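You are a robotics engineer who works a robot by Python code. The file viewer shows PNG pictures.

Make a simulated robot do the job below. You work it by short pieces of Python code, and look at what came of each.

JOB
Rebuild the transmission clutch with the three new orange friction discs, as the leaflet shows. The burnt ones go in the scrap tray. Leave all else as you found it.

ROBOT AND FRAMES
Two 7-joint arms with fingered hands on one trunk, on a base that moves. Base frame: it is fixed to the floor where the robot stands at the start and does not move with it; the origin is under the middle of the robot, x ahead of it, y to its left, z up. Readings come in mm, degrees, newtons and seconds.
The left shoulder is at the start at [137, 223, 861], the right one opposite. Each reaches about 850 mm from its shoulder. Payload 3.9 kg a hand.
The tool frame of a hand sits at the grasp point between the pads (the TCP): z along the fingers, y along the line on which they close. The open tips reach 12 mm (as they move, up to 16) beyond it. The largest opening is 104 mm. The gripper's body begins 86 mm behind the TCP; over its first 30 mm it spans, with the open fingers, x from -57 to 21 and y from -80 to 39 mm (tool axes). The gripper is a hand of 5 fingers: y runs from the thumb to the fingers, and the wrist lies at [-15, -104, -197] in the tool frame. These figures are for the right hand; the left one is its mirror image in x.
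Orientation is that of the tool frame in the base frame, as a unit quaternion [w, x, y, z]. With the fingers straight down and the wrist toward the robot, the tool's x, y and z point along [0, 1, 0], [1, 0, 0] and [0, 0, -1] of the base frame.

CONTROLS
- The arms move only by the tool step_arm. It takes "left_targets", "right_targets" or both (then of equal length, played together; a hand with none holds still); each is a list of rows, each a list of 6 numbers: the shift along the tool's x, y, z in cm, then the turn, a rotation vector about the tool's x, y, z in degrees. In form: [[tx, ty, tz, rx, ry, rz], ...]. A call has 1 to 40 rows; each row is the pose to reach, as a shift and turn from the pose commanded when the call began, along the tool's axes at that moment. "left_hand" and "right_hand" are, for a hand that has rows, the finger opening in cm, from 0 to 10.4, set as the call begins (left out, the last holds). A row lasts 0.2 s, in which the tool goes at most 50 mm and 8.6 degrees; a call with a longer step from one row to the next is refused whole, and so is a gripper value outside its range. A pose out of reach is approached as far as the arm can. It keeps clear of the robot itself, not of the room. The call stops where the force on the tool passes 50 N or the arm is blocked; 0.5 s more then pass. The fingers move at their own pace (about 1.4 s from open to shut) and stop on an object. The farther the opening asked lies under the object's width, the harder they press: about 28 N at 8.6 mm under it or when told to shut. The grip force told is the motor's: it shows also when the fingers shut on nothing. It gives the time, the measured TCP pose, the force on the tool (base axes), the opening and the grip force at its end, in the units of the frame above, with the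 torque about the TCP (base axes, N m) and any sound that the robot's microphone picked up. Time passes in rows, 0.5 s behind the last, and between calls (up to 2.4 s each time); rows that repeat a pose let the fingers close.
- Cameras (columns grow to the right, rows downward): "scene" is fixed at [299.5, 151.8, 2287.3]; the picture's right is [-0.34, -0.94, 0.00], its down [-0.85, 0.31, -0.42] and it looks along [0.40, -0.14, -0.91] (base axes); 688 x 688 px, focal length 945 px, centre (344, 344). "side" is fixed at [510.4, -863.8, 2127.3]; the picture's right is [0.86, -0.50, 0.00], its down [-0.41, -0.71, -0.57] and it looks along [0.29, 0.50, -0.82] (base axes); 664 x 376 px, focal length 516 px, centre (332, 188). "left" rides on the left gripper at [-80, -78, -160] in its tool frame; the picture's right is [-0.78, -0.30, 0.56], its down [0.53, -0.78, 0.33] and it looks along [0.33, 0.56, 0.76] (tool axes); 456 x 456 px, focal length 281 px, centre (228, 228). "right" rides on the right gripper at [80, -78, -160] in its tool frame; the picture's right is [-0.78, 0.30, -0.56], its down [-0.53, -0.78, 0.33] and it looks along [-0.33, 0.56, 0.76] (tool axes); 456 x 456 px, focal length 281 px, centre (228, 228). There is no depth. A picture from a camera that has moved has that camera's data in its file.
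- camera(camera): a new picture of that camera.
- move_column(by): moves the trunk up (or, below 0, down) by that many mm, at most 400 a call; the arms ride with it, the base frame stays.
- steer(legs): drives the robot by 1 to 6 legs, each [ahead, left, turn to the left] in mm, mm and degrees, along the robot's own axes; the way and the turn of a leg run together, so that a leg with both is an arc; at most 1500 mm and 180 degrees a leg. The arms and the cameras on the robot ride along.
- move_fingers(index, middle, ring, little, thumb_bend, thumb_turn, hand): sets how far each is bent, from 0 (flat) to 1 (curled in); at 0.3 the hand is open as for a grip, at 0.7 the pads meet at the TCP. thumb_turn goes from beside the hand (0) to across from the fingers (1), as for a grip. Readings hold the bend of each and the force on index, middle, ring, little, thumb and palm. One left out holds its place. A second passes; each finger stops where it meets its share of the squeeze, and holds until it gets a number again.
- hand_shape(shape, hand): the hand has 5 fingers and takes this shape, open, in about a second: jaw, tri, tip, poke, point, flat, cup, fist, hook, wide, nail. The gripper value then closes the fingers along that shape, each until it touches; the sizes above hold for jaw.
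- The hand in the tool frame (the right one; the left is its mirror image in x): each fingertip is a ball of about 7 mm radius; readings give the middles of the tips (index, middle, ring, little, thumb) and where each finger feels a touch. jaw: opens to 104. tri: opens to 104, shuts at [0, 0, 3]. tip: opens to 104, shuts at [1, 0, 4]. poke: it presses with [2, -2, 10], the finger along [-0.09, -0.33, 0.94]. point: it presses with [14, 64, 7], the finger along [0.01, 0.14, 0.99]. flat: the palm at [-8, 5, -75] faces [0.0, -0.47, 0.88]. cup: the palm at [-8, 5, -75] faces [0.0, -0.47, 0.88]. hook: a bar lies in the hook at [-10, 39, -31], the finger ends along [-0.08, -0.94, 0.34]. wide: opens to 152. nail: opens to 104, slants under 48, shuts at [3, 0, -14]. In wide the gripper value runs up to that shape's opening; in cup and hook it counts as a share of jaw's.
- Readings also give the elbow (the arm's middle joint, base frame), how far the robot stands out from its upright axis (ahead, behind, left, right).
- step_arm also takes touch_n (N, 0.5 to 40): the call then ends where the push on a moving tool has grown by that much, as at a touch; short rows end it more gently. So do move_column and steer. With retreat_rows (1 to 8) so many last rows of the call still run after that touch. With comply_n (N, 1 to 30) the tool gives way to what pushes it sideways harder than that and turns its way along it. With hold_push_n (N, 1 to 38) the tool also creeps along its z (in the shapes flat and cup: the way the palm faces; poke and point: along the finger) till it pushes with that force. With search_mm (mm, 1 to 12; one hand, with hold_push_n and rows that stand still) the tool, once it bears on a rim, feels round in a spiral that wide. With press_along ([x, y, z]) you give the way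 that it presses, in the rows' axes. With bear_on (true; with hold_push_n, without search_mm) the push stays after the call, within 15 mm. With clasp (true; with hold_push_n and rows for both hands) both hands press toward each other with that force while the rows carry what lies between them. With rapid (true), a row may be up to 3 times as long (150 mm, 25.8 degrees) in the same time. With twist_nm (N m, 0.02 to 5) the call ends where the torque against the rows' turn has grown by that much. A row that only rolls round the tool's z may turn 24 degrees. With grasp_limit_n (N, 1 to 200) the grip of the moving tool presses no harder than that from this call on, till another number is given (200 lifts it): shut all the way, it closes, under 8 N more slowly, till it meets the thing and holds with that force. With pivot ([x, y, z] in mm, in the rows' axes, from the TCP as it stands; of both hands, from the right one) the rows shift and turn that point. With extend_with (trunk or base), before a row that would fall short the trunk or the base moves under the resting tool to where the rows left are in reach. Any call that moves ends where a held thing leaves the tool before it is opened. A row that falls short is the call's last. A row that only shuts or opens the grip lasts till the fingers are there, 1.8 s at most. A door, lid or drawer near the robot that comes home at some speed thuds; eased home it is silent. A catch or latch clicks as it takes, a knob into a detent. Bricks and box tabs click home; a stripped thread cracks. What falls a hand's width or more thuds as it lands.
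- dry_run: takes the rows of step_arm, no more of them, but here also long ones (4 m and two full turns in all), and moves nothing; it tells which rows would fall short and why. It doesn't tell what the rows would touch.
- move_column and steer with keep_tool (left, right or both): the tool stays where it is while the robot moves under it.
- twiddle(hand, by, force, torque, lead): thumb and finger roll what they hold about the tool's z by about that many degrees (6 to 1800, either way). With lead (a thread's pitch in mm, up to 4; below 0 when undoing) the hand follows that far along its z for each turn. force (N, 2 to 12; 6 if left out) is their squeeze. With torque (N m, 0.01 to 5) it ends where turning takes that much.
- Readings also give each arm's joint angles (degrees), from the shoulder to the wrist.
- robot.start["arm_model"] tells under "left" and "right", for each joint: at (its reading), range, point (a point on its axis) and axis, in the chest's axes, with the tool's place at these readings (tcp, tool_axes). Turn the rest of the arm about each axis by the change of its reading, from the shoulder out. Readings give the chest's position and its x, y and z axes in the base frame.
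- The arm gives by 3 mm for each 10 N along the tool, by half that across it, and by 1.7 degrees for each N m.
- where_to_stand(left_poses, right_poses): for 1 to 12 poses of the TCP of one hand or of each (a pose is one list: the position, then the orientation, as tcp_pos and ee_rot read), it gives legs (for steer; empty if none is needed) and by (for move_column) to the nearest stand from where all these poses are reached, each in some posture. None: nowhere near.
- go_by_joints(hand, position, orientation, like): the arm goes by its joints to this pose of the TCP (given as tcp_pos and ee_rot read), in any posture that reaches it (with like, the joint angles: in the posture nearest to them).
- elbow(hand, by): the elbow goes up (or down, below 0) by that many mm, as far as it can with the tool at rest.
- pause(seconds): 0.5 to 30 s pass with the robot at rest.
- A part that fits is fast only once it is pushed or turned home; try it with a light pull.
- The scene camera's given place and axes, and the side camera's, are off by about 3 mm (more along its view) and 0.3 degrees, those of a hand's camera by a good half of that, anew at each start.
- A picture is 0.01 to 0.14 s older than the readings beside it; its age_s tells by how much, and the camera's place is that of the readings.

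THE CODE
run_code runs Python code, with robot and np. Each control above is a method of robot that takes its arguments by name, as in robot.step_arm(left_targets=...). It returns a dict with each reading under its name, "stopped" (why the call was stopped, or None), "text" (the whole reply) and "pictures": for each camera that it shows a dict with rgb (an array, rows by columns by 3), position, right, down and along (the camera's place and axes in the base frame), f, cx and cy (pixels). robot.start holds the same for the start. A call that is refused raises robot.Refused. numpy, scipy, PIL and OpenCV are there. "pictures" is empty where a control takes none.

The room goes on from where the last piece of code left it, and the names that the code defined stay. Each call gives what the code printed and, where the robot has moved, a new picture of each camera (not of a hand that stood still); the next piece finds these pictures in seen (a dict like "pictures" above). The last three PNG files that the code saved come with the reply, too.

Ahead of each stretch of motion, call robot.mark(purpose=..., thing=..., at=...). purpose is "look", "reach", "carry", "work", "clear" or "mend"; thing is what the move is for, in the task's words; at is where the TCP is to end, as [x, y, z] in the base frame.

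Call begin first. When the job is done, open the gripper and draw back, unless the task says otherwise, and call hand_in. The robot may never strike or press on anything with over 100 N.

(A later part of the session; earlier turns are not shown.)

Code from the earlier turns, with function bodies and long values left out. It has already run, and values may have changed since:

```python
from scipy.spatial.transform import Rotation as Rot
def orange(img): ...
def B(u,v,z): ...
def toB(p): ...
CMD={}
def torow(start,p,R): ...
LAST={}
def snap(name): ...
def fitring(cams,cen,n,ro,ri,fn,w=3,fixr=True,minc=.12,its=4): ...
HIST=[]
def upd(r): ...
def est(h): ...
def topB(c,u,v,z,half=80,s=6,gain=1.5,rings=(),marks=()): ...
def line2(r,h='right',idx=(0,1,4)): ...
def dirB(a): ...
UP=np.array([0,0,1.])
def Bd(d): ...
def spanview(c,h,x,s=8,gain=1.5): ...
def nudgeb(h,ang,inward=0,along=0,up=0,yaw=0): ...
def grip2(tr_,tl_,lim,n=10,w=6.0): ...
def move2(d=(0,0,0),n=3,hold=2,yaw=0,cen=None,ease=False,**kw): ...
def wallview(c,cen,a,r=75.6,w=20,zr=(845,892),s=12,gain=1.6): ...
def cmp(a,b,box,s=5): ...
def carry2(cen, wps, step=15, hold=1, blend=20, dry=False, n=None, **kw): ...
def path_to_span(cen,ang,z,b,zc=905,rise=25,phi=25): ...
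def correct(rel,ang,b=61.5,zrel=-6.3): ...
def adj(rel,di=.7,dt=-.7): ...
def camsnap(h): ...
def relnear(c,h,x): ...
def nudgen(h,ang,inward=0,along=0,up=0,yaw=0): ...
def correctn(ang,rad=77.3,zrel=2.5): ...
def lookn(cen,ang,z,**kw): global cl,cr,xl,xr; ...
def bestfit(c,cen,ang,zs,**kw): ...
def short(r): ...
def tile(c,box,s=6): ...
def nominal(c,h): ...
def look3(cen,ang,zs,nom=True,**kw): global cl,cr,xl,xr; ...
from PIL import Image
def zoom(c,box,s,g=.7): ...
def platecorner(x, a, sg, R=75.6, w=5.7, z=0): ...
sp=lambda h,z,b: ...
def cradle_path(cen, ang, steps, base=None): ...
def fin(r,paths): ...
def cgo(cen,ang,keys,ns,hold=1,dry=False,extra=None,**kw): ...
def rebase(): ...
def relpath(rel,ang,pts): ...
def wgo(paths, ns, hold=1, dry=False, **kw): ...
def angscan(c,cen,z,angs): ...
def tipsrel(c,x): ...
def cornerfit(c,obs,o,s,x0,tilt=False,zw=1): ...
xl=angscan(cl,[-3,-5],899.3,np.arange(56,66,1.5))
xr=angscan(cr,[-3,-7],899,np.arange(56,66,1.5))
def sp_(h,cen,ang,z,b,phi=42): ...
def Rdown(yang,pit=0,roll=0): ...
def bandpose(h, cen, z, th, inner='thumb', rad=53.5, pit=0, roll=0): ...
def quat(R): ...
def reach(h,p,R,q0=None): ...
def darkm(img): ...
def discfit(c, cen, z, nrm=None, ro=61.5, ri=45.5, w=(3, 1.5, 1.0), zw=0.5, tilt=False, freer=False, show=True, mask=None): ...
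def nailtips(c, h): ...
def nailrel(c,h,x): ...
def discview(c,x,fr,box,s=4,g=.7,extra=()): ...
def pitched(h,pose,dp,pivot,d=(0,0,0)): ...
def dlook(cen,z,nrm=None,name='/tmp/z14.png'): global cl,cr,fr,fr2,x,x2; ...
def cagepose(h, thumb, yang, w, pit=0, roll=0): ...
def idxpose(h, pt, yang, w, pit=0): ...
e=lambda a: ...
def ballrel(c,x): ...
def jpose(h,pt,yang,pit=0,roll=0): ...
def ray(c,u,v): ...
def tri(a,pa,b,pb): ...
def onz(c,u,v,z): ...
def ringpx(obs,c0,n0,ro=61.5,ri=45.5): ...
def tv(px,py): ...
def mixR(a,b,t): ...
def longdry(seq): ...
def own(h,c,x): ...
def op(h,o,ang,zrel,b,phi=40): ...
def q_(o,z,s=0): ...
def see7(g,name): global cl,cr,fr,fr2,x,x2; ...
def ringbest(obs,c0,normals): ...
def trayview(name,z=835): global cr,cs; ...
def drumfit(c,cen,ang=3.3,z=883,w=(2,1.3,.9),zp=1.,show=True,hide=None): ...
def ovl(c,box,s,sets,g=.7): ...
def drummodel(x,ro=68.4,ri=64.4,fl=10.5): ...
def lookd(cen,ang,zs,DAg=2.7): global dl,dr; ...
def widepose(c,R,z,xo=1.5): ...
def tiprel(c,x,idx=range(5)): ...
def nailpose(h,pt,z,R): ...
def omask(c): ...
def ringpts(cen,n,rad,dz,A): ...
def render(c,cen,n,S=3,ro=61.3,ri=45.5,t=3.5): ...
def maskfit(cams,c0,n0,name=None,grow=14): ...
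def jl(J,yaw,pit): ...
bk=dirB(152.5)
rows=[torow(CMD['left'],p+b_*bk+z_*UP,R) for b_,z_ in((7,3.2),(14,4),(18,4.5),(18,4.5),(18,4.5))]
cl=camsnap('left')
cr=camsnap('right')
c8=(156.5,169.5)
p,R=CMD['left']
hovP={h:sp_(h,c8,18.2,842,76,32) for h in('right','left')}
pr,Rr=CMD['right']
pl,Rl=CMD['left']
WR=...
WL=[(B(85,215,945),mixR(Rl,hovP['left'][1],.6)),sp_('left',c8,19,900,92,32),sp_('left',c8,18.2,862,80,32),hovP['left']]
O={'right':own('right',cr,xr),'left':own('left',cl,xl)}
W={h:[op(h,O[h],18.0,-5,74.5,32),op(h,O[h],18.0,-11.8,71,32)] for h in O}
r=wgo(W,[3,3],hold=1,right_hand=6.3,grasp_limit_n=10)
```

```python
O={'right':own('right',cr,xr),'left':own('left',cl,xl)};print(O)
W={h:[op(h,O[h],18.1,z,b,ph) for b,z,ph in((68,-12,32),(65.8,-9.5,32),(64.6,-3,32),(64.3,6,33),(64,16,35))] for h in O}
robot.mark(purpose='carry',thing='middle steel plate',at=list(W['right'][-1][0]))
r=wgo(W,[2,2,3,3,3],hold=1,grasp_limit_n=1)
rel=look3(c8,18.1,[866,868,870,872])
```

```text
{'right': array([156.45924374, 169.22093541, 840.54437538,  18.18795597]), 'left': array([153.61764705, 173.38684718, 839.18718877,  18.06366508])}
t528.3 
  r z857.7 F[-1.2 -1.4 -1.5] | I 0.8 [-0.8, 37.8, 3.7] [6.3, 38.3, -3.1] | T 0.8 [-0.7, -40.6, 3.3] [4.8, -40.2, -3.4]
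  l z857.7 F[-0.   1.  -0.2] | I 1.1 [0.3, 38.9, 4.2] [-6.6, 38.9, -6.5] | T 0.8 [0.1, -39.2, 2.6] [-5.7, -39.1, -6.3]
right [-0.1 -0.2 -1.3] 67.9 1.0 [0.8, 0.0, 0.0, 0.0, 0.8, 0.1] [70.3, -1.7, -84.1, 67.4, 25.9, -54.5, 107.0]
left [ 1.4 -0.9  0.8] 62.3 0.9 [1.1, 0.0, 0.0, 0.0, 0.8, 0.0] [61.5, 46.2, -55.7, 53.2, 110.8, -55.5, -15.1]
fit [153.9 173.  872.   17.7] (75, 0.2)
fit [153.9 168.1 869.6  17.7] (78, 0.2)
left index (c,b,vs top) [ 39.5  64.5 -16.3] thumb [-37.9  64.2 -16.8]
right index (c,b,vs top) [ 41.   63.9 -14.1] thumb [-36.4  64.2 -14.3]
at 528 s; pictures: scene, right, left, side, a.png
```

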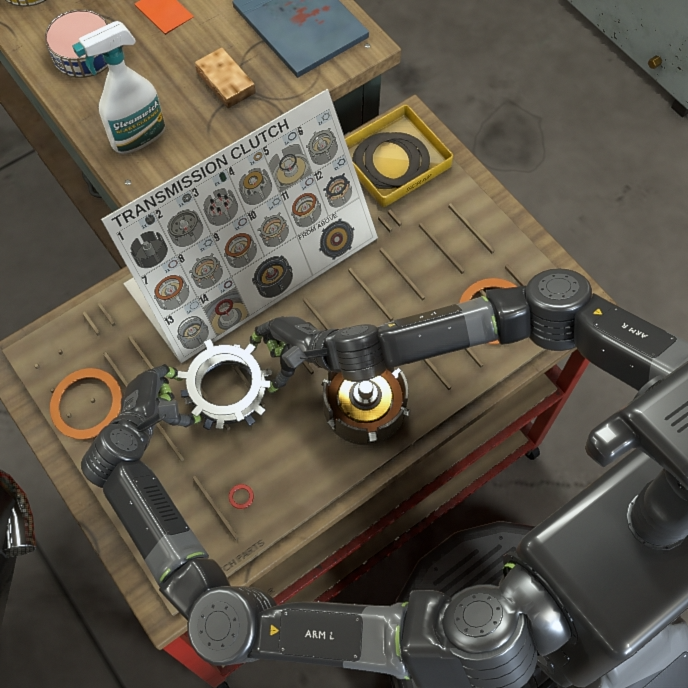

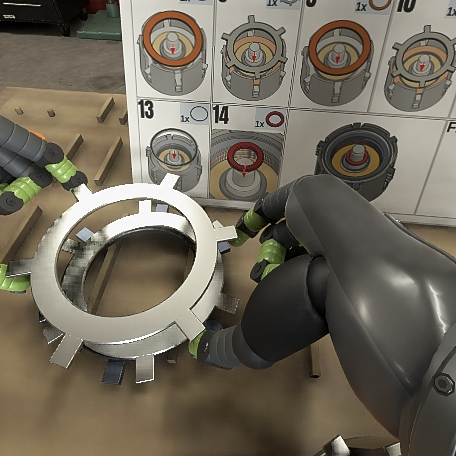

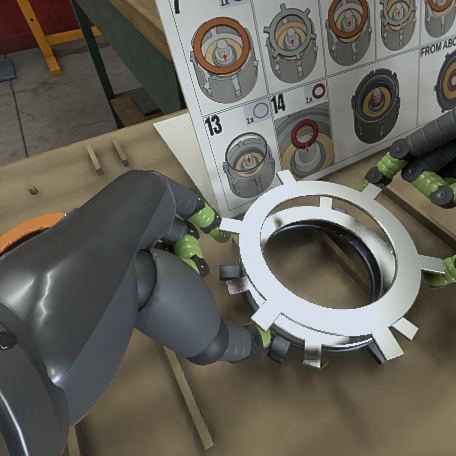

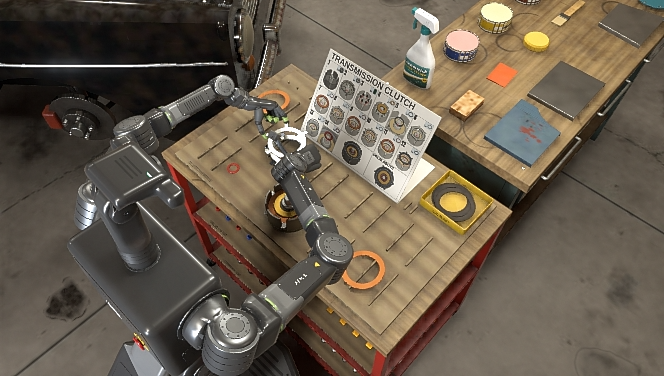

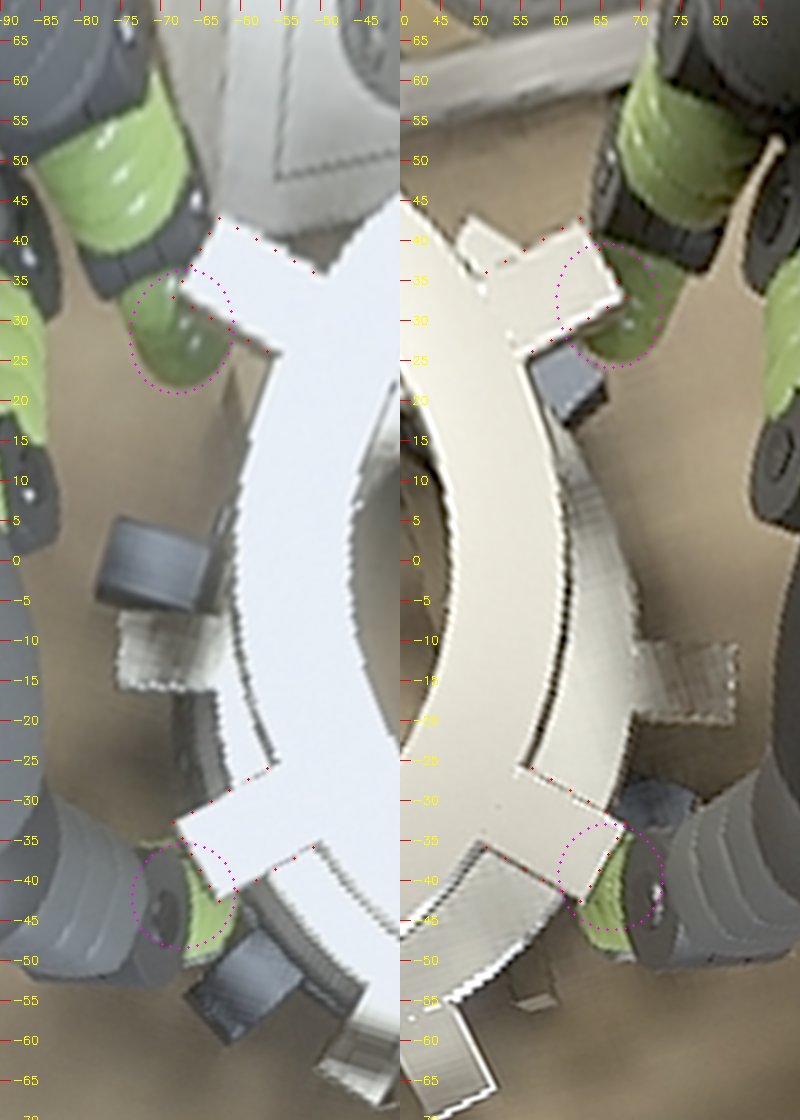

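```python
keys=[(-8,-8,38,-1,0,1),(-50,-55,64,-6,-.3,3),(-140,-156,64,-14,-.5,5),(-154.5,-171.5,40,-15,.5,5)]
P=cgo((154,170.5),18.1,keys,[6,6,10,6],dry=True)
robot.mark(purpose='carry',thing='middle steel plate',at=list(P['right'][-1][0]))
r=cgo((154,170.5),18.1,keys,[6,6,10,6],hold=1)
rel=lookd((-.5,-1),2.7,[905,907,909,911])
```

```text
28 every row is in reach
left fingertips at the last pose, as now bent (base frame): [[874.0, -24.0, 897.0], [839.0, 25.0, 930.0], [839.0, 43.0, 926.0], [840.0, 55.0, 923.0], [797.0, -8.0, 896.0]]
right fingertips at the last pose, as now bent (base frame): [[851.0, -153.0, 895.0], [802.0, -186.0, 930.0], [796.0, -202.0, 925.0], [793.0, -214.0, 923.0], [773.0, -140.0, 894.0]]
t534.5 
  r z897.5 F[-0.3 -0.5 -0.7] | I 0.2 [-0.8, 37.8, 3.7] [6.1, 36.6, 0.1] | T 0.8 [-0.7, -40.6, 3.3] [5.9, -39.0, -1.5]
  l z898.2 F[ 1.   0.8 -1.2] | I 0.9 [0.5, 37.6, 4.4] [-5.6, 38.9, -5.8] | T 0.2 [0.1, -39.2, 2.6] [-7.6, -37.8, -4.5]
right [ 0.1  0.5 -2.2] 67.8 1.1 [0.2, 0.0, 0.0, 0.1, 0.8, 0.0] [61.9, 27.7, -86.0, 129.2, 9.0, -91.9, 134.0]
left [0.7 0.4 0.2] 61.0 0.1 [0.9, 0.1, 0.0, 0.1, 0.2, 0.1] [57.0, 55.4, -62.2, 98.3, 103.6, -45.6, 10.6]
fit [-1.400e+00  9.000e-01  9.114e+02  3.300e+00] (81, 0.17)
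fit [ -1.5  -2.2 907.4   3.5] (78, 0.14)
left index (c,b,vs top) [ 39.5  64.8 -14.5] thumb [-37.9  65.1 -14.7]
right index (c,b,vs top) [ 40.3  66.5 -11.3] thumb [-37.1  66.  -11.5]
drum [-2.400e+00  2.000e-01  8.848e+02  2.500e+00] n 47 mad 0.34
drum [ -2.8  -3.6 883.2   2.8] n 53 mad 0.17
drum minus plate L [ -1.   -0.7 -26.6  -0.8] R [ -1.3  -1.4 -24.2  -0.7]
at 535 s; pictures: scene, right, left, side, a.png
```

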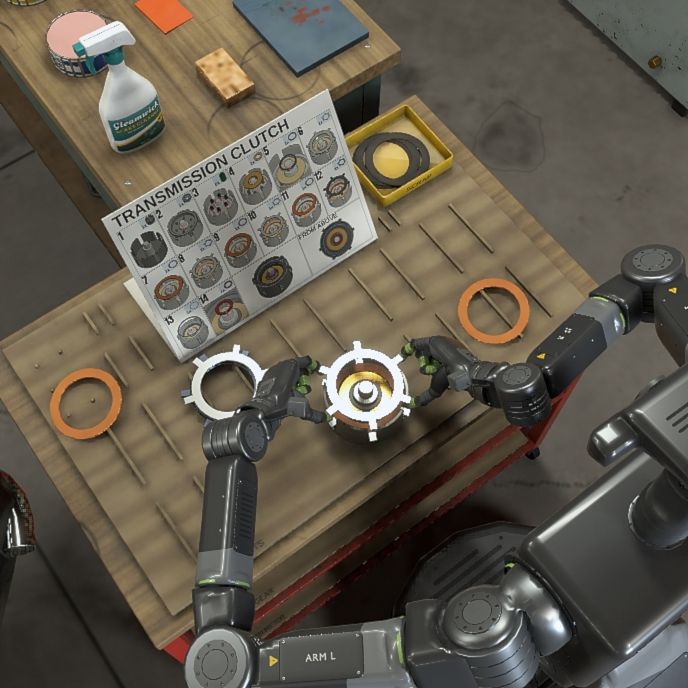

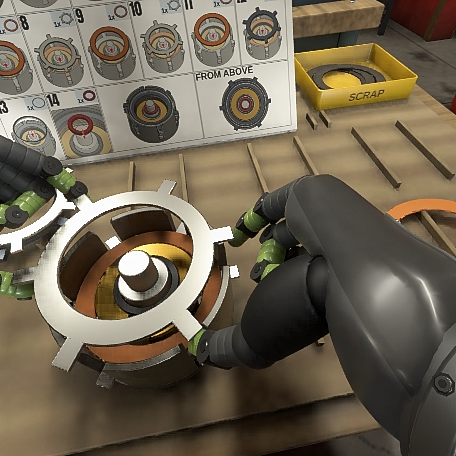

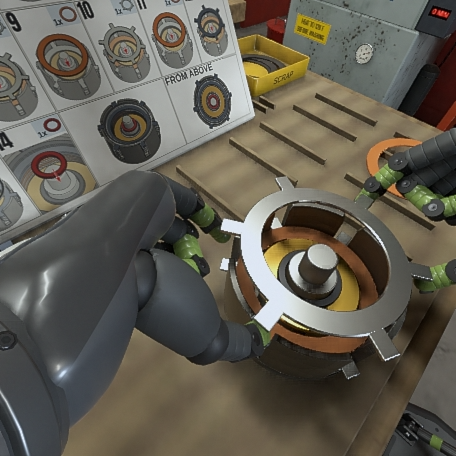

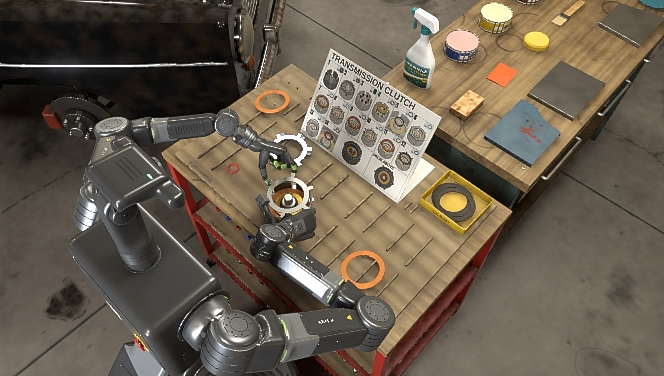

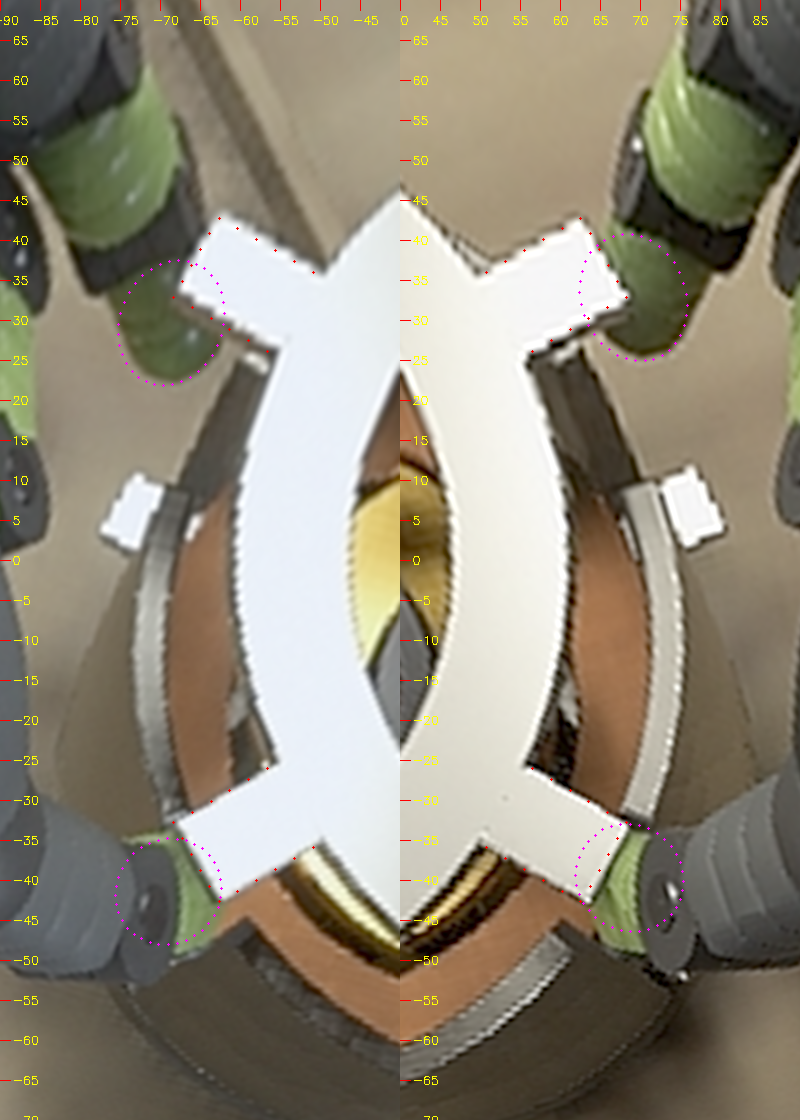

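```python
keys=[(-1.1,-1,-6,-.75,.8,0),(-1.1,-1,-18,-.75,1.1,0),(-1.1,-1,-31.5,-.75,1.2,0)]
robot.mark(purpose='carry',thing='middle steel plate',at=list(CMD['right'][0]+Bd((-1.1,-1,-31.5))))
r=cgo((-1.4,-.7),3.1,keys,[3,3,4],hold=0,touch_n=3.5)
cl=camsnap('left');cr=camsnap('right')
Image.fromarray(np.hstack([zoom(cl,(196,110,456,400),3),zoom(cr,(0,110,260,400),3)])).save('/tmp/k42.png')
```

```text
t537.0 
  r z865.4 F[-0.9  0.1 -0.9] | I 0.3 [-0.8, 37.8, 3.7] [6.2, 35.5, 2.3] | T 1.0 [-0.7, -40.6, 3.3] [5.3, -38.0, 2.3]
  l z866.7 F[-1.   1.5 -1.6] | I 0.5 [0.5, 37.6, 4.4] [-6.8, 39.3, -5.3] | T 0.6 [0.1, -39.2, 2.6] [-6.3, -38.1, -5.0]
right [ 0.6 -0.9 -2.3] 67.8 1.4 [0.3, 0.1, 0.1, 0.0, 1.0, 0.0] [58.2, 28.3, -88.3, 126.9, 3.9, -89.2, 135.0]
left [ 1.6 -1.8  0.5] 61.0 0.8 [0.5, 0.1, 0.0, 0.1, 0.6, 0.0] [53.9, 53.3, -62.2, 95.1, 104.1, -44.5, 5.3]
at 537 s; pictures: scene, right, left, side, k42.png
```

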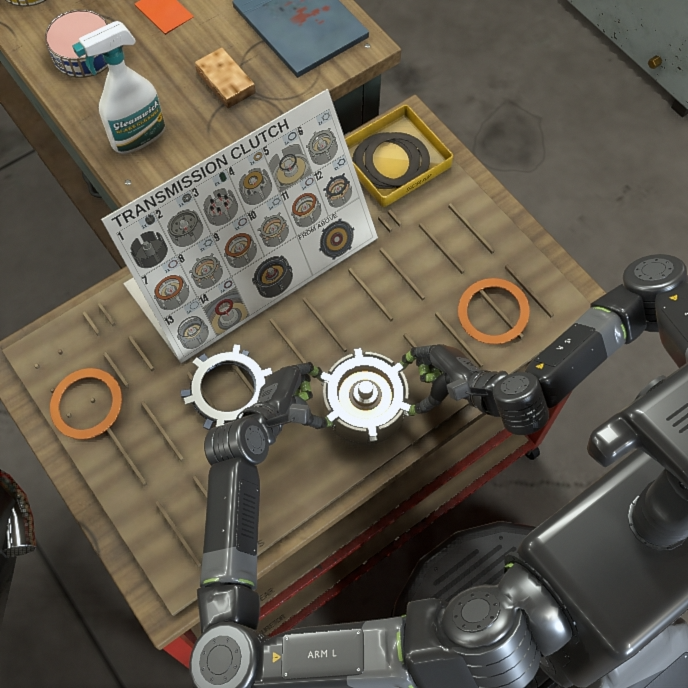

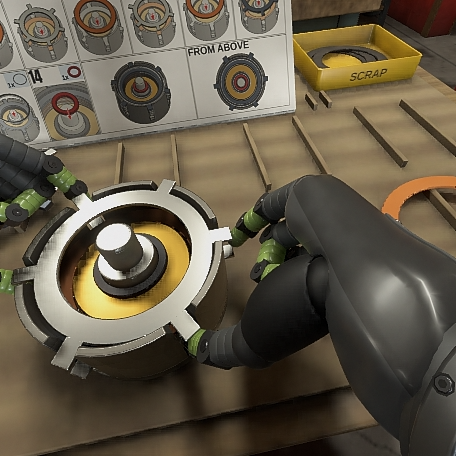

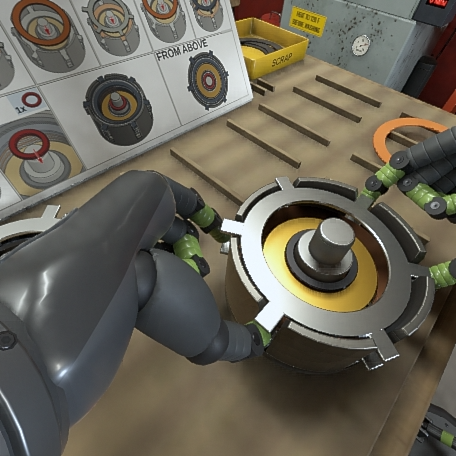

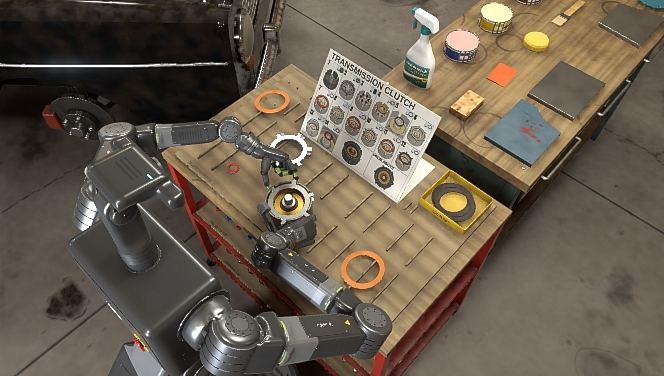

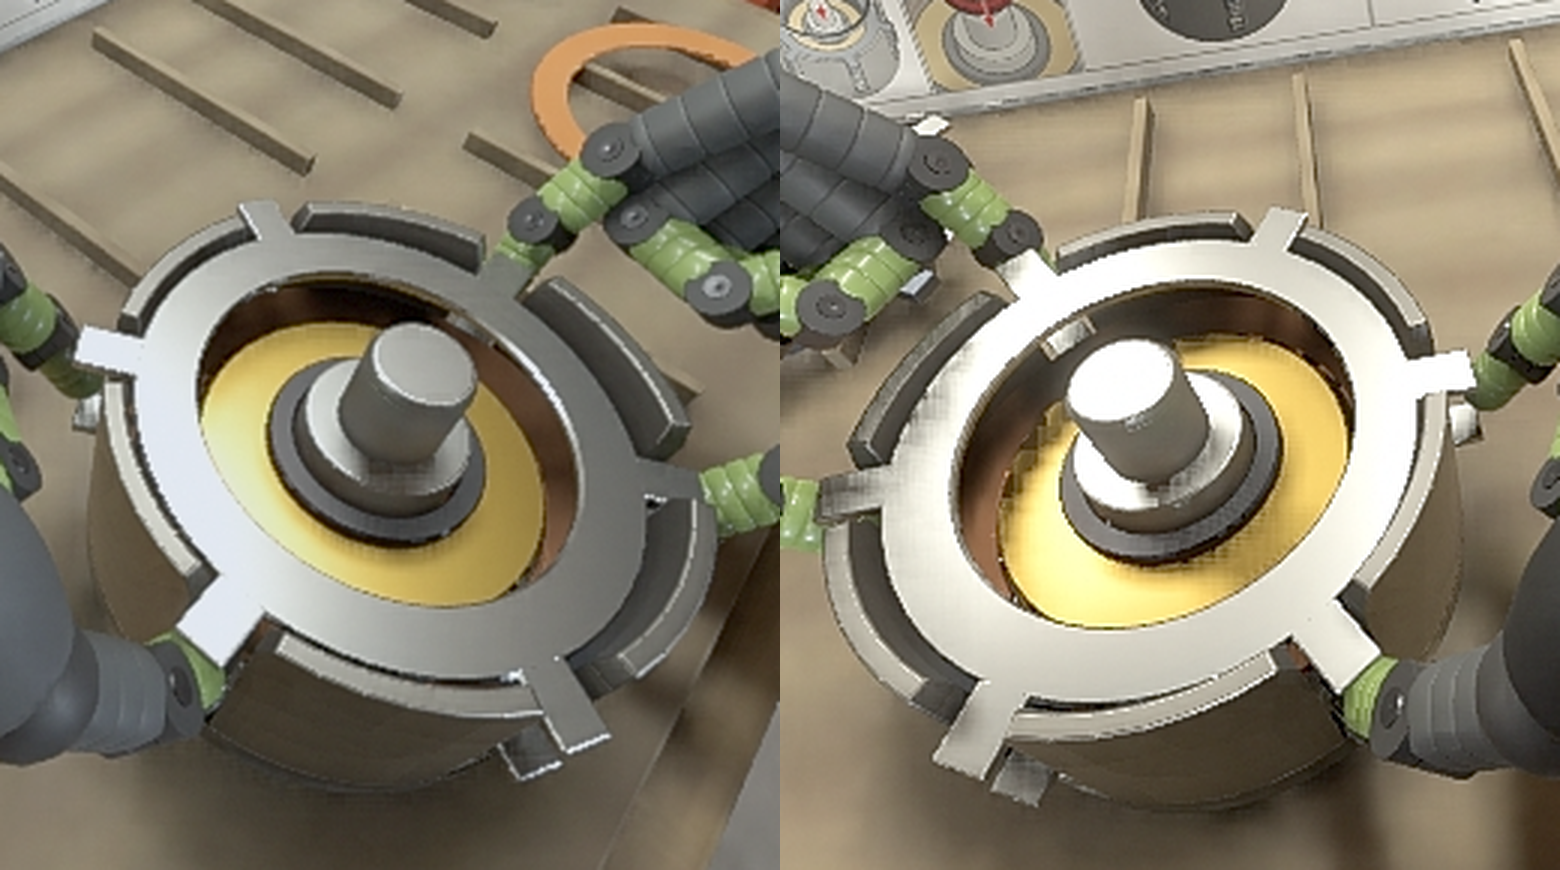

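```python
keys=[(0,0,-1.5,0,1.5,0),(0,0,-4,0,5,0),(0,0,-5,0,11,0),(0,0,8,0,24,0)]
robot.mark(purpose='clear',thing='middle steel plate',at=list(CMD['right'][0]+24*dirB(-117)+8*UP))
r=cgo((-2.5,-1.7),2.4,keys,[2,3,3,3],hold=0,extra={'left':1.8*dirB(62.5)},right_hand=7.0,left_hand=6.8)
cl=camsnap('left');cr=camsnap('right')
Image.fromarray(np.hstack([zoom(cl,(196,110,456,400),3),zoom(cr,(0,110,260,400),3)])).save('/tmp/k43.png')
cs=snap('scene');cd=snap('side')
cB,nB=maskfit([cs,cd,cr],B(5,-288,825),Bd((0,.13,1)))
cC,nC=maskfit([cs,cd],B(273,371,824),Bd((0,.1,1)))
print(fitring([cs,cd],cB+1.75*UP,nB,61.3,45.5,orange));print(fitring([cs,cd],cC+1.75*UP,nC,61.3,45.5,orange))
```

```text
t539.6 
  r z874.4 F[-0.4 -0.6  1. ] | I 0.0 [-0.2, 41.8, 4.5] None | T 0.0 [-0.1, -42.9, 3.6] None
  l z876.2 F[-0.5  1.1 -0.1] | I 0.0 [0.2, 41.2, 4.6] None | T 0.1 [-0.5, -41.9, 3.3] None
right [-0.8 -1.6 -1.3] 69.3 0.0 [0.0, 0.0, 0.0, 0.1, 0.0, 0.1] [58.1, 32.2, -88.1, 131.6, 4.1, -90.0, 135.0]
left [ 0.9 -2.5  1.2] 66.0 0.1 [0.0, 0.0, 0.0, 0.0, 0.1, 0.0] [54.2, 53.8, -59.9, 91.4, 107.7, -48.1, 0.9]
centre [   4.3 -286.   826.9] tilt 9.6 dir 68.0 low [  26.5 -229.7  816.6] high [ -17.8 -342.2  837.1] score 3110
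centre [271.9 371.7 826.8] tilt 7.8 dir 80.3 low [281.7 431.7 818.6] high [262.  311.8 835.1] score 2136
centre B [   4.3 -286.4  825.7] tilt 9.0 normal leans to 82.8 r [62.9 43.4] rms 1.58 [(88, 89), (52, 82)]
(array([ 908.81003199, -353.86999119,  825.67396609]), array([-0.02493975,  0.15433637,  0.98770355]))
centre B [271.  371.5 827.1] tilt 7.6 normal leans to 91.4 r [62.6 43.3] rms 1.77 [(88, 89), (19, 25)]
(array([978.9343351 , 352.57728196, 827.05789377]), array([-0.04064139,  0.12672635,  0.99110479]))
at 540 s; pictures: scene, right, left, side, k43.png
```

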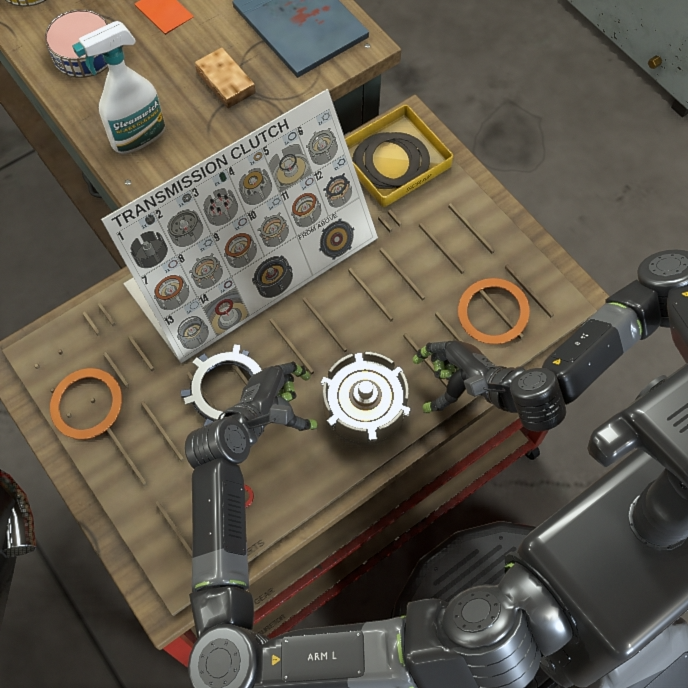

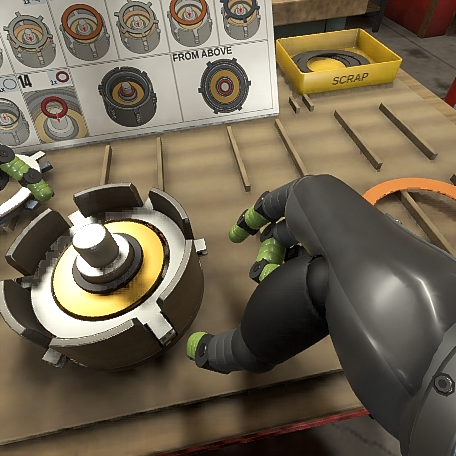

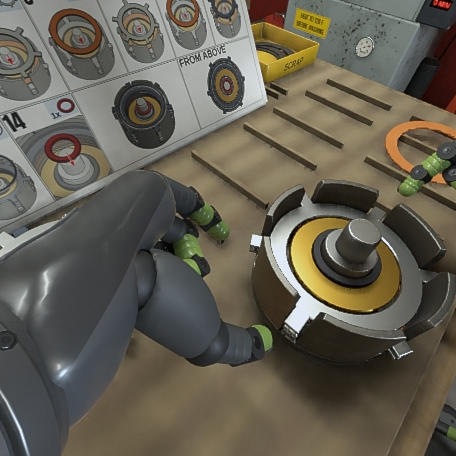

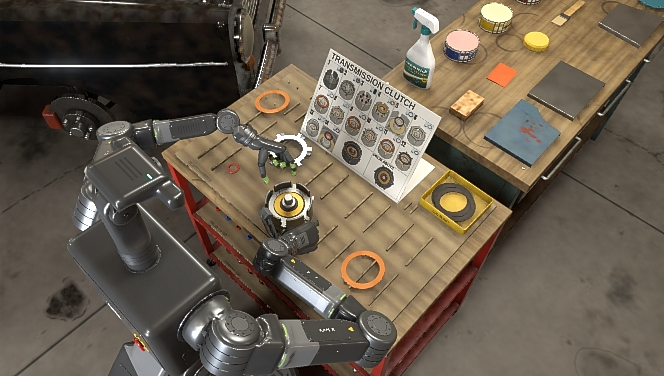

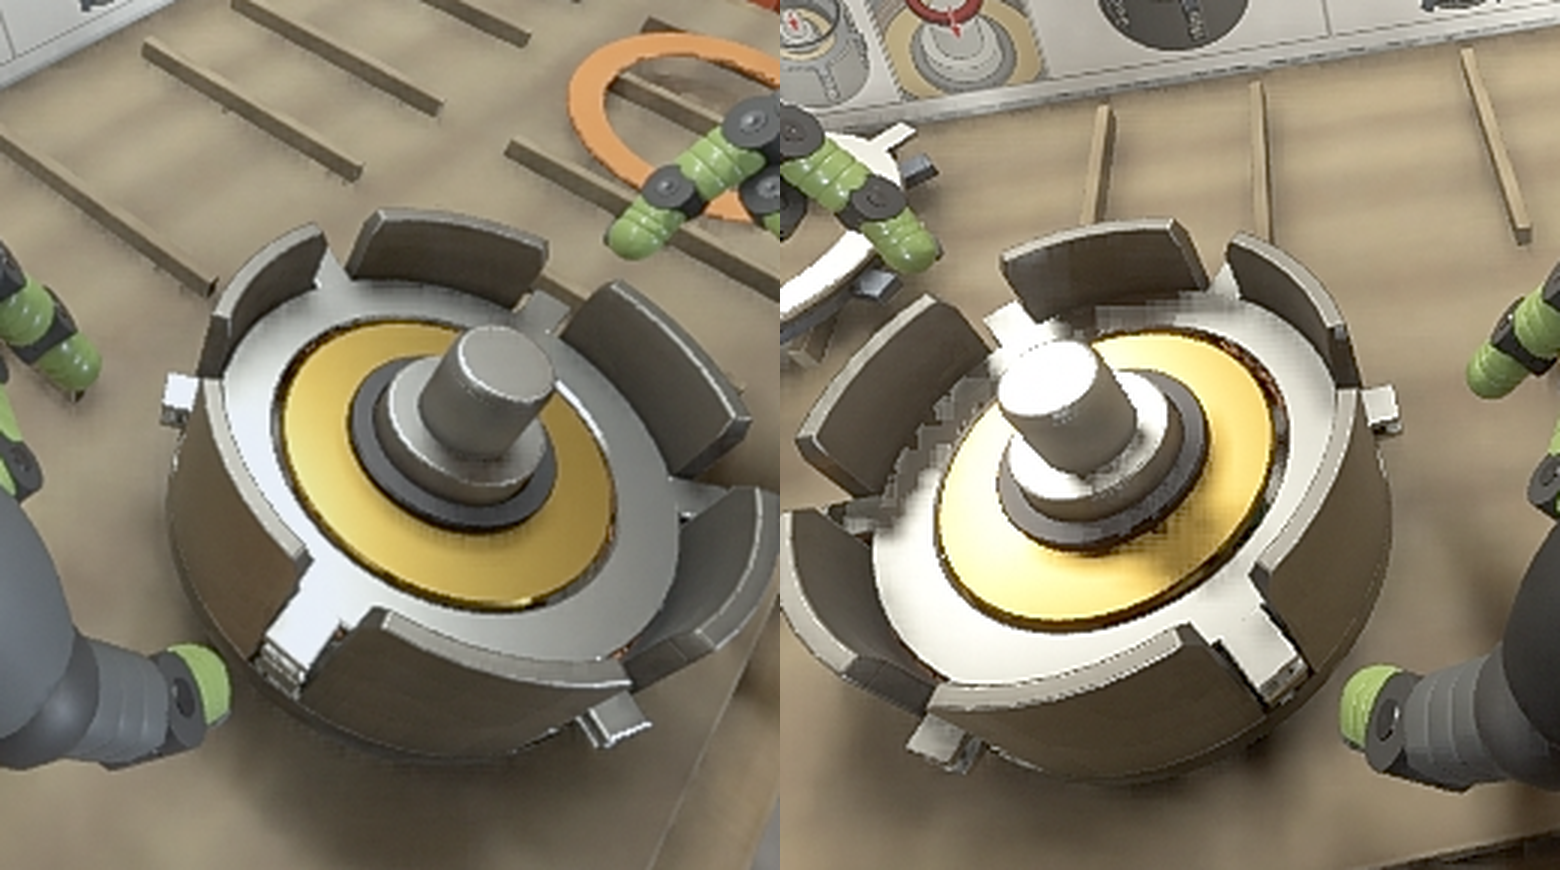

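```python
def Rplane(yaw,n):
    n=np.array(n,float);n/=np.linalg.norm(n);y=dirB(yaw);y=y-n*(n@y);y/=np.linalg.norm(y);z=-n
    return Rot.from_matrix(np.c_[np.cross(y,z),y,z])
nBg=Bd((0,np.sin(np.radians(6.9)),np.cos(np.radians(6.9))));RB=Rplane(-8,nBg)
def wpose(h,cen,R,up=0): return (cen+up*UP-R.apply([(-5 if h=='right' else 5),0,-2.5]),R)
cBg=B(4.3,-286.4,823.5)
c10=(155.3,166.7);waitL=sp_('left',c10,45,862,84,36)
pr,Rr=CMD['right'];pl,Rl=CMD['left']
WR=[(B(-35,-150,895),mixR(Rr,RB,.3)),(wpose('right',cBg,RB,62)[0]+Bd((-5,25,0)),mixR(Rr,RB,.9)),wpose('right',cBg,RB,50)]
WL=[(B(75,135,905),mixR(Rl,waitL[1],.25)),(B(122,235,895),mixR(Rl,waitL[1],.85)),waitL]
robot.mark(purpose='reach',thing='new friction disc',at=list(wpose('right',cBg,RB)[0]))
r=wgo({'right':WR,'left':WL},[4,6,3],hold=0,left_hand=6.3,right_hand=10.4,grasp_limit_n=6)
r=upd(robot.hand_shape(shape='wide',hand='right'))
r=wgo({'right':[wpose('right',cBg,RB,12)]},[5],hold=1,right_hand=13.5)
print(r['right_fingertips'])
cr=camsnap('right');x,fr=discfit(cr,(4.3,-286.4),825.3,nrm=(0,.121),w=(5,3,1.5,1));x,fr=discfit(cr,x[:2],x[2],nrm=(0,.121),w=(2,1.5,1),zw=.2)
def planerel(c,fr,idx=(0,1,2,4)):
    o,n,e1,e2=fr
    for i in idx:
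        d=c['tips'][i]-o;print('  tip',i,'R %.1f th %.1f above top %.1f'%(np.hypot(d@e1,d@e2),np.degrees(np.arctan2(d@e2,d@e1)),d@n),toB(c['tips'][i]).round(1))
planerel(cr,fr);print('disc in tool',cr['R'].inv().apply(fr[0]-cr['tcp']).round(1))
Image.fromarray(discview(cr,x,fr,(56,100,356,456),3,extra=cr['tips'])).save('/tmp/k44.png')
```

```text
t543.5 
  r z868.3 F[ 0.1 -0.6 -0.9] | I 0.0 [0.5, 57.9, 1.9] None | T 0.0 [0.0, -59.9, 2.7] None
  l z865.3 F[ 0.4  0.3 -0.1] | I 0.0 [-0.4, 37.9, 4.1] None | T 0.0 [-0.5, -40.0, 3.2] None
right [-2.7 -1.1 -1.6] 92.9 0.0 [0.0, 0.0, 0.0, 0.0, 0.0, 0.0] [78.6, 50.9, -91.9, 124.3, 36.7, -86.4, 83.7]
left [ 3.4 -3.1  0.4] 60.6 0.0 [0.0, 0.0, 0.0, 0.0, 0.0, 0.1] [55.9, 63.5, -63.9, 85.9, 80.4, -30.8, 43.1]
t 546.1 [   3.9 -281.9  831.7] F None M [0.02, -0.03, -0.02] w 134.3 g 0.1 
      0 0.0 tip [6.1, 73.9, -7.1] touch None
      1 0.1 tip [-11.7, 74.4, -6.0] touch None
      4 0.1 tip [0.0, -74.5, -6.5] touch None
[-1.1 -0.1 -0.7] [-0.7, -1.2, -0.6] [75.3, 49.5, -95.4, 121.4, 31.2, -83.3, 86.1]
[[6.1, 73.9, -7.1], [-11.7, 74.4, -6.0], [-27.8, 74.7, -10.3], [-43.5, 70.2, -29.9], [0.0, -74.5, -6.5]]
disc [ 1.000e-01 -2.842e+02  8.244e+02] slope [-0.   6.9] r [61.5 45.5] n 28 mad 0.39
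disc [-8.000e-01 -2.840e+02  8.247e+02] slope [0.  6.9] r [61.5 45.5] n 25 mad 0.3
  tip 0 R 78.5 th -3.2 above top 14.9 [  77.5 -286.5  840. ]
  tip 1 R 79.5 th -16.1 above top 13.8 [  75.5 -304.2  841.1]
  tip 2 R 83.6 th -27.1 above top 18.2 [  73.6 -319.6  847.3]
  tip 4 R 70.2 th 171.6 above top 14.1 [ -70.3 -272.1  837.5]
disc in tool [-0.5 -4.3  7.7]
at 546 s; pictures: scene, right, left, side, k44.png
```

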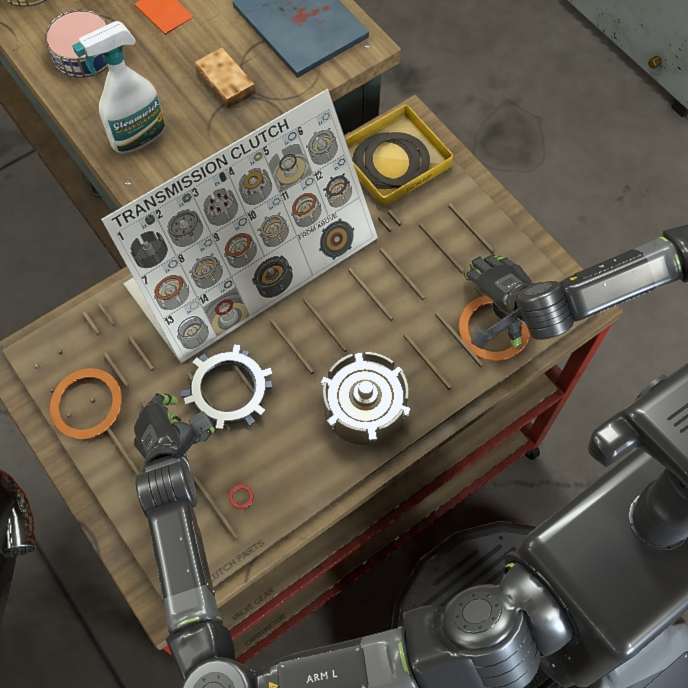

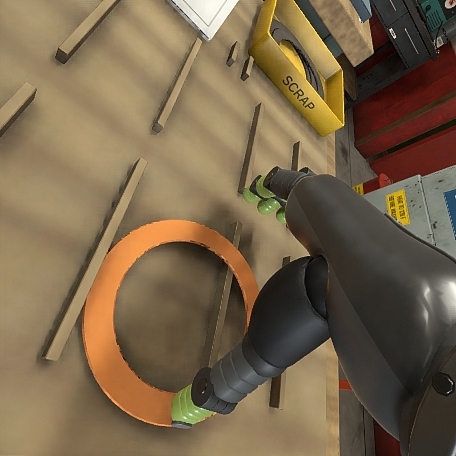

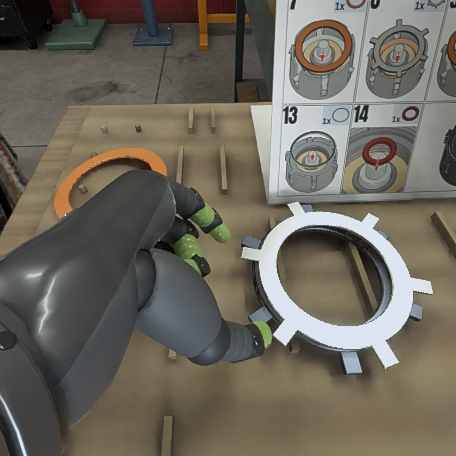

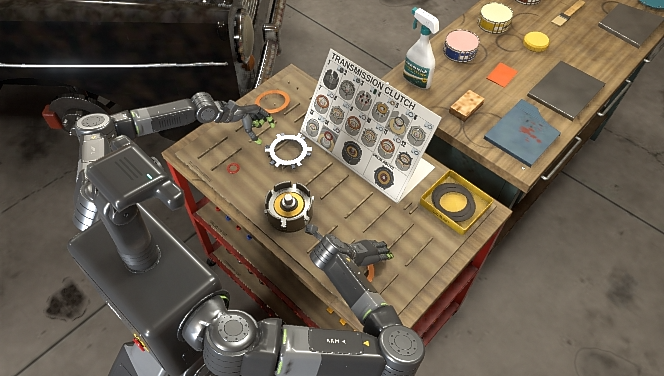

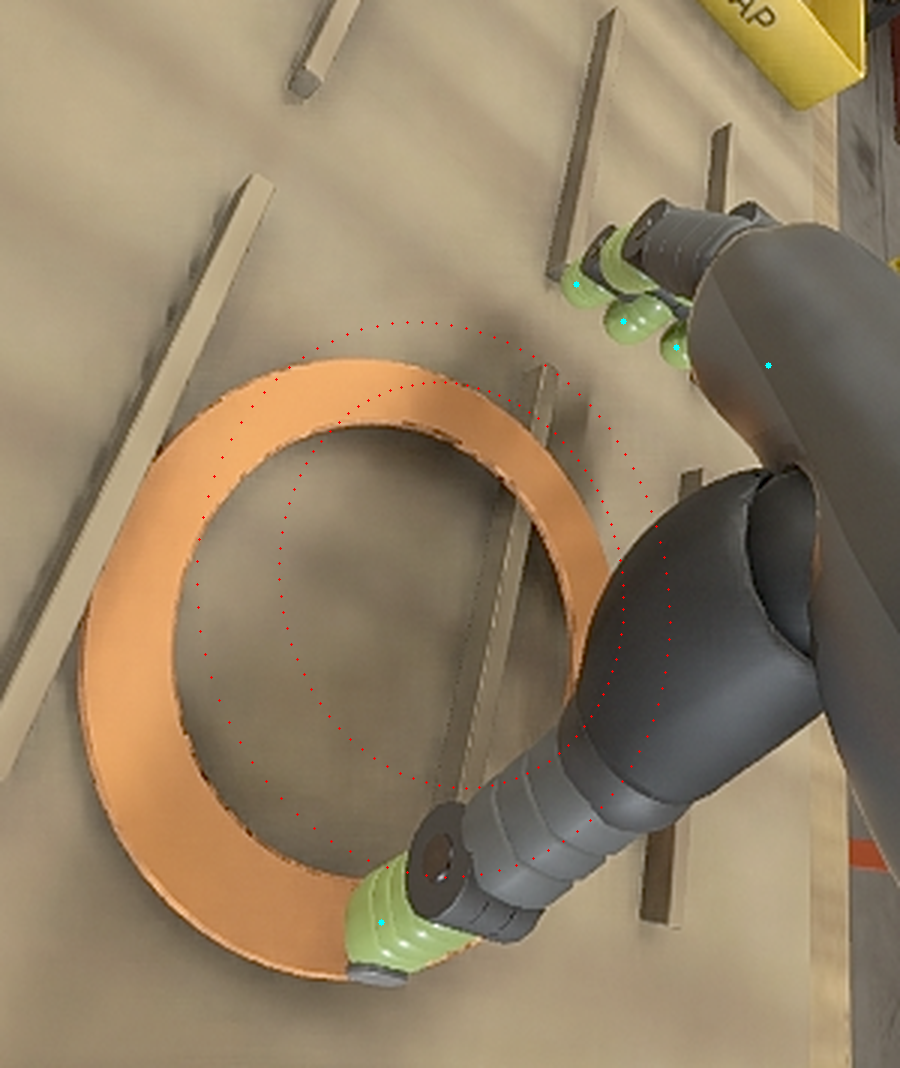

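```python
for h_ in HIST[-6:]:
    if 'right_tcp_pos' in h_: print(h_['clock'],toB(h_['right_tcp_pos']).round(1),h_['right_contact_force'],h_['right_finger forces'],h_.get('sound'),h_['chest position'])
print([k for k in LAST['r'] if k not in('pictures','text') and not k.startswith(('left','right'))])
cs=snap('scene');cd=snap('side')
cB,nB=maskfit([cs,cr],B(-18,-268,822),Bd((0,.1,1)))
x,fr=discfit(cr,toB(cB)[:2],toB(cB)[2]+1.7,nrm=(0,.093),w=(3,1.5,1),zw=.2);x,fr=discfit(cr,x[:2],x[2],nrm=x[3:5],w=(2,1.5,1),zw=.1,tilt=True)
planerel(cr,fr)
Image.fromarray(discview(cr,x,fr,(36,100,336,456),3,extra=cr['tips'])).save('/tmp/k45.png')
Image.fromarray(np.hstack([topB(cr,-15,-270,822,half=95,s=5,gain=1.1),topB(cs,-15,-270,822,half=95,s=5,gain=1.1)])).save('/tmp/k46.png')
```

```text
534.5 [-30.  -61.9 897.5] [-0.1, -0.6, -0.7] [0.2, 0.0, 0.0, 0.1, 0.8, 0.0] None [408.3, -285.7, 1157.3]
537.0 [-31.7 -65.6 865.4] [-0.9, -0.2, -0.9] [0.3, 0.1, 0.1, 0.0, 1.0, 0.0] None [408.0, -285.8, 1157.3]
539.6 [-43.6 -86.4 874.4] [-0.2, -0.7, 1.0] [0.0, 0.0, 0.0, 0.1, 0.0, 0.1] None [407.6, -288.1, 1158.1]
543.5 [   1.9 -282.5  868.3] [0.3, -0.5, -0.9] [0.0, 0.0, 0.0, 0.0, 0.0, 0.0] None [407.6, -288.3, 1158.4]
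544.4 [   1.9 -282.4  868.3] [-0.6, 0.1, 0.1] [0.0, 0.1, 0.0, 0.0, 0.0, 0.0] None [407.6, -288.3, 1158.4]
546.1 [   4.  -281.6  832.6] [-0.7, -1.2, -0.6] [0.0, 0.1, 0.1, 0.0, 0.1, 0.0] None [407.5, -288.3, 1158.6]
['stopped', 'clock', 'trunk travel left (down, up)', 'robot x, y, heading', 'stands out', 'chest position', 'chest axes']
centre [ -19.3 -269.7  821.9] tilt 6.5 dir 98.5 low [ -28.5 -209.5  815. ] high [ -10.  -329.9  828.8] score 10617
disc [ -19.6 -269.4  823.9] slope [-0.   5.3] r [61.5 45.5] n 120 mad 0.41
disc [ -19.4 -269.9  822.5] slope [-0.8  8.1] r [61.5 45.5] n 127 mad 0.19
  tip 0 R 98.9 th -11.0 above top 13.6 [  77.5 -286.5  840. ]
  tip 1 R 101.9 th -21.1 above top 12.3 [  75.5 -304.2  841.1]
  tip 2 R 107.0 th -29.5 above top 16.3 [  73.6 -319.6  847.3]
  tip 4 R 50.9 th -175.2 above top 15.2 [ -70.3 -272.1  837.5]
at 546 s; pictures: k45.png, k46.png
```

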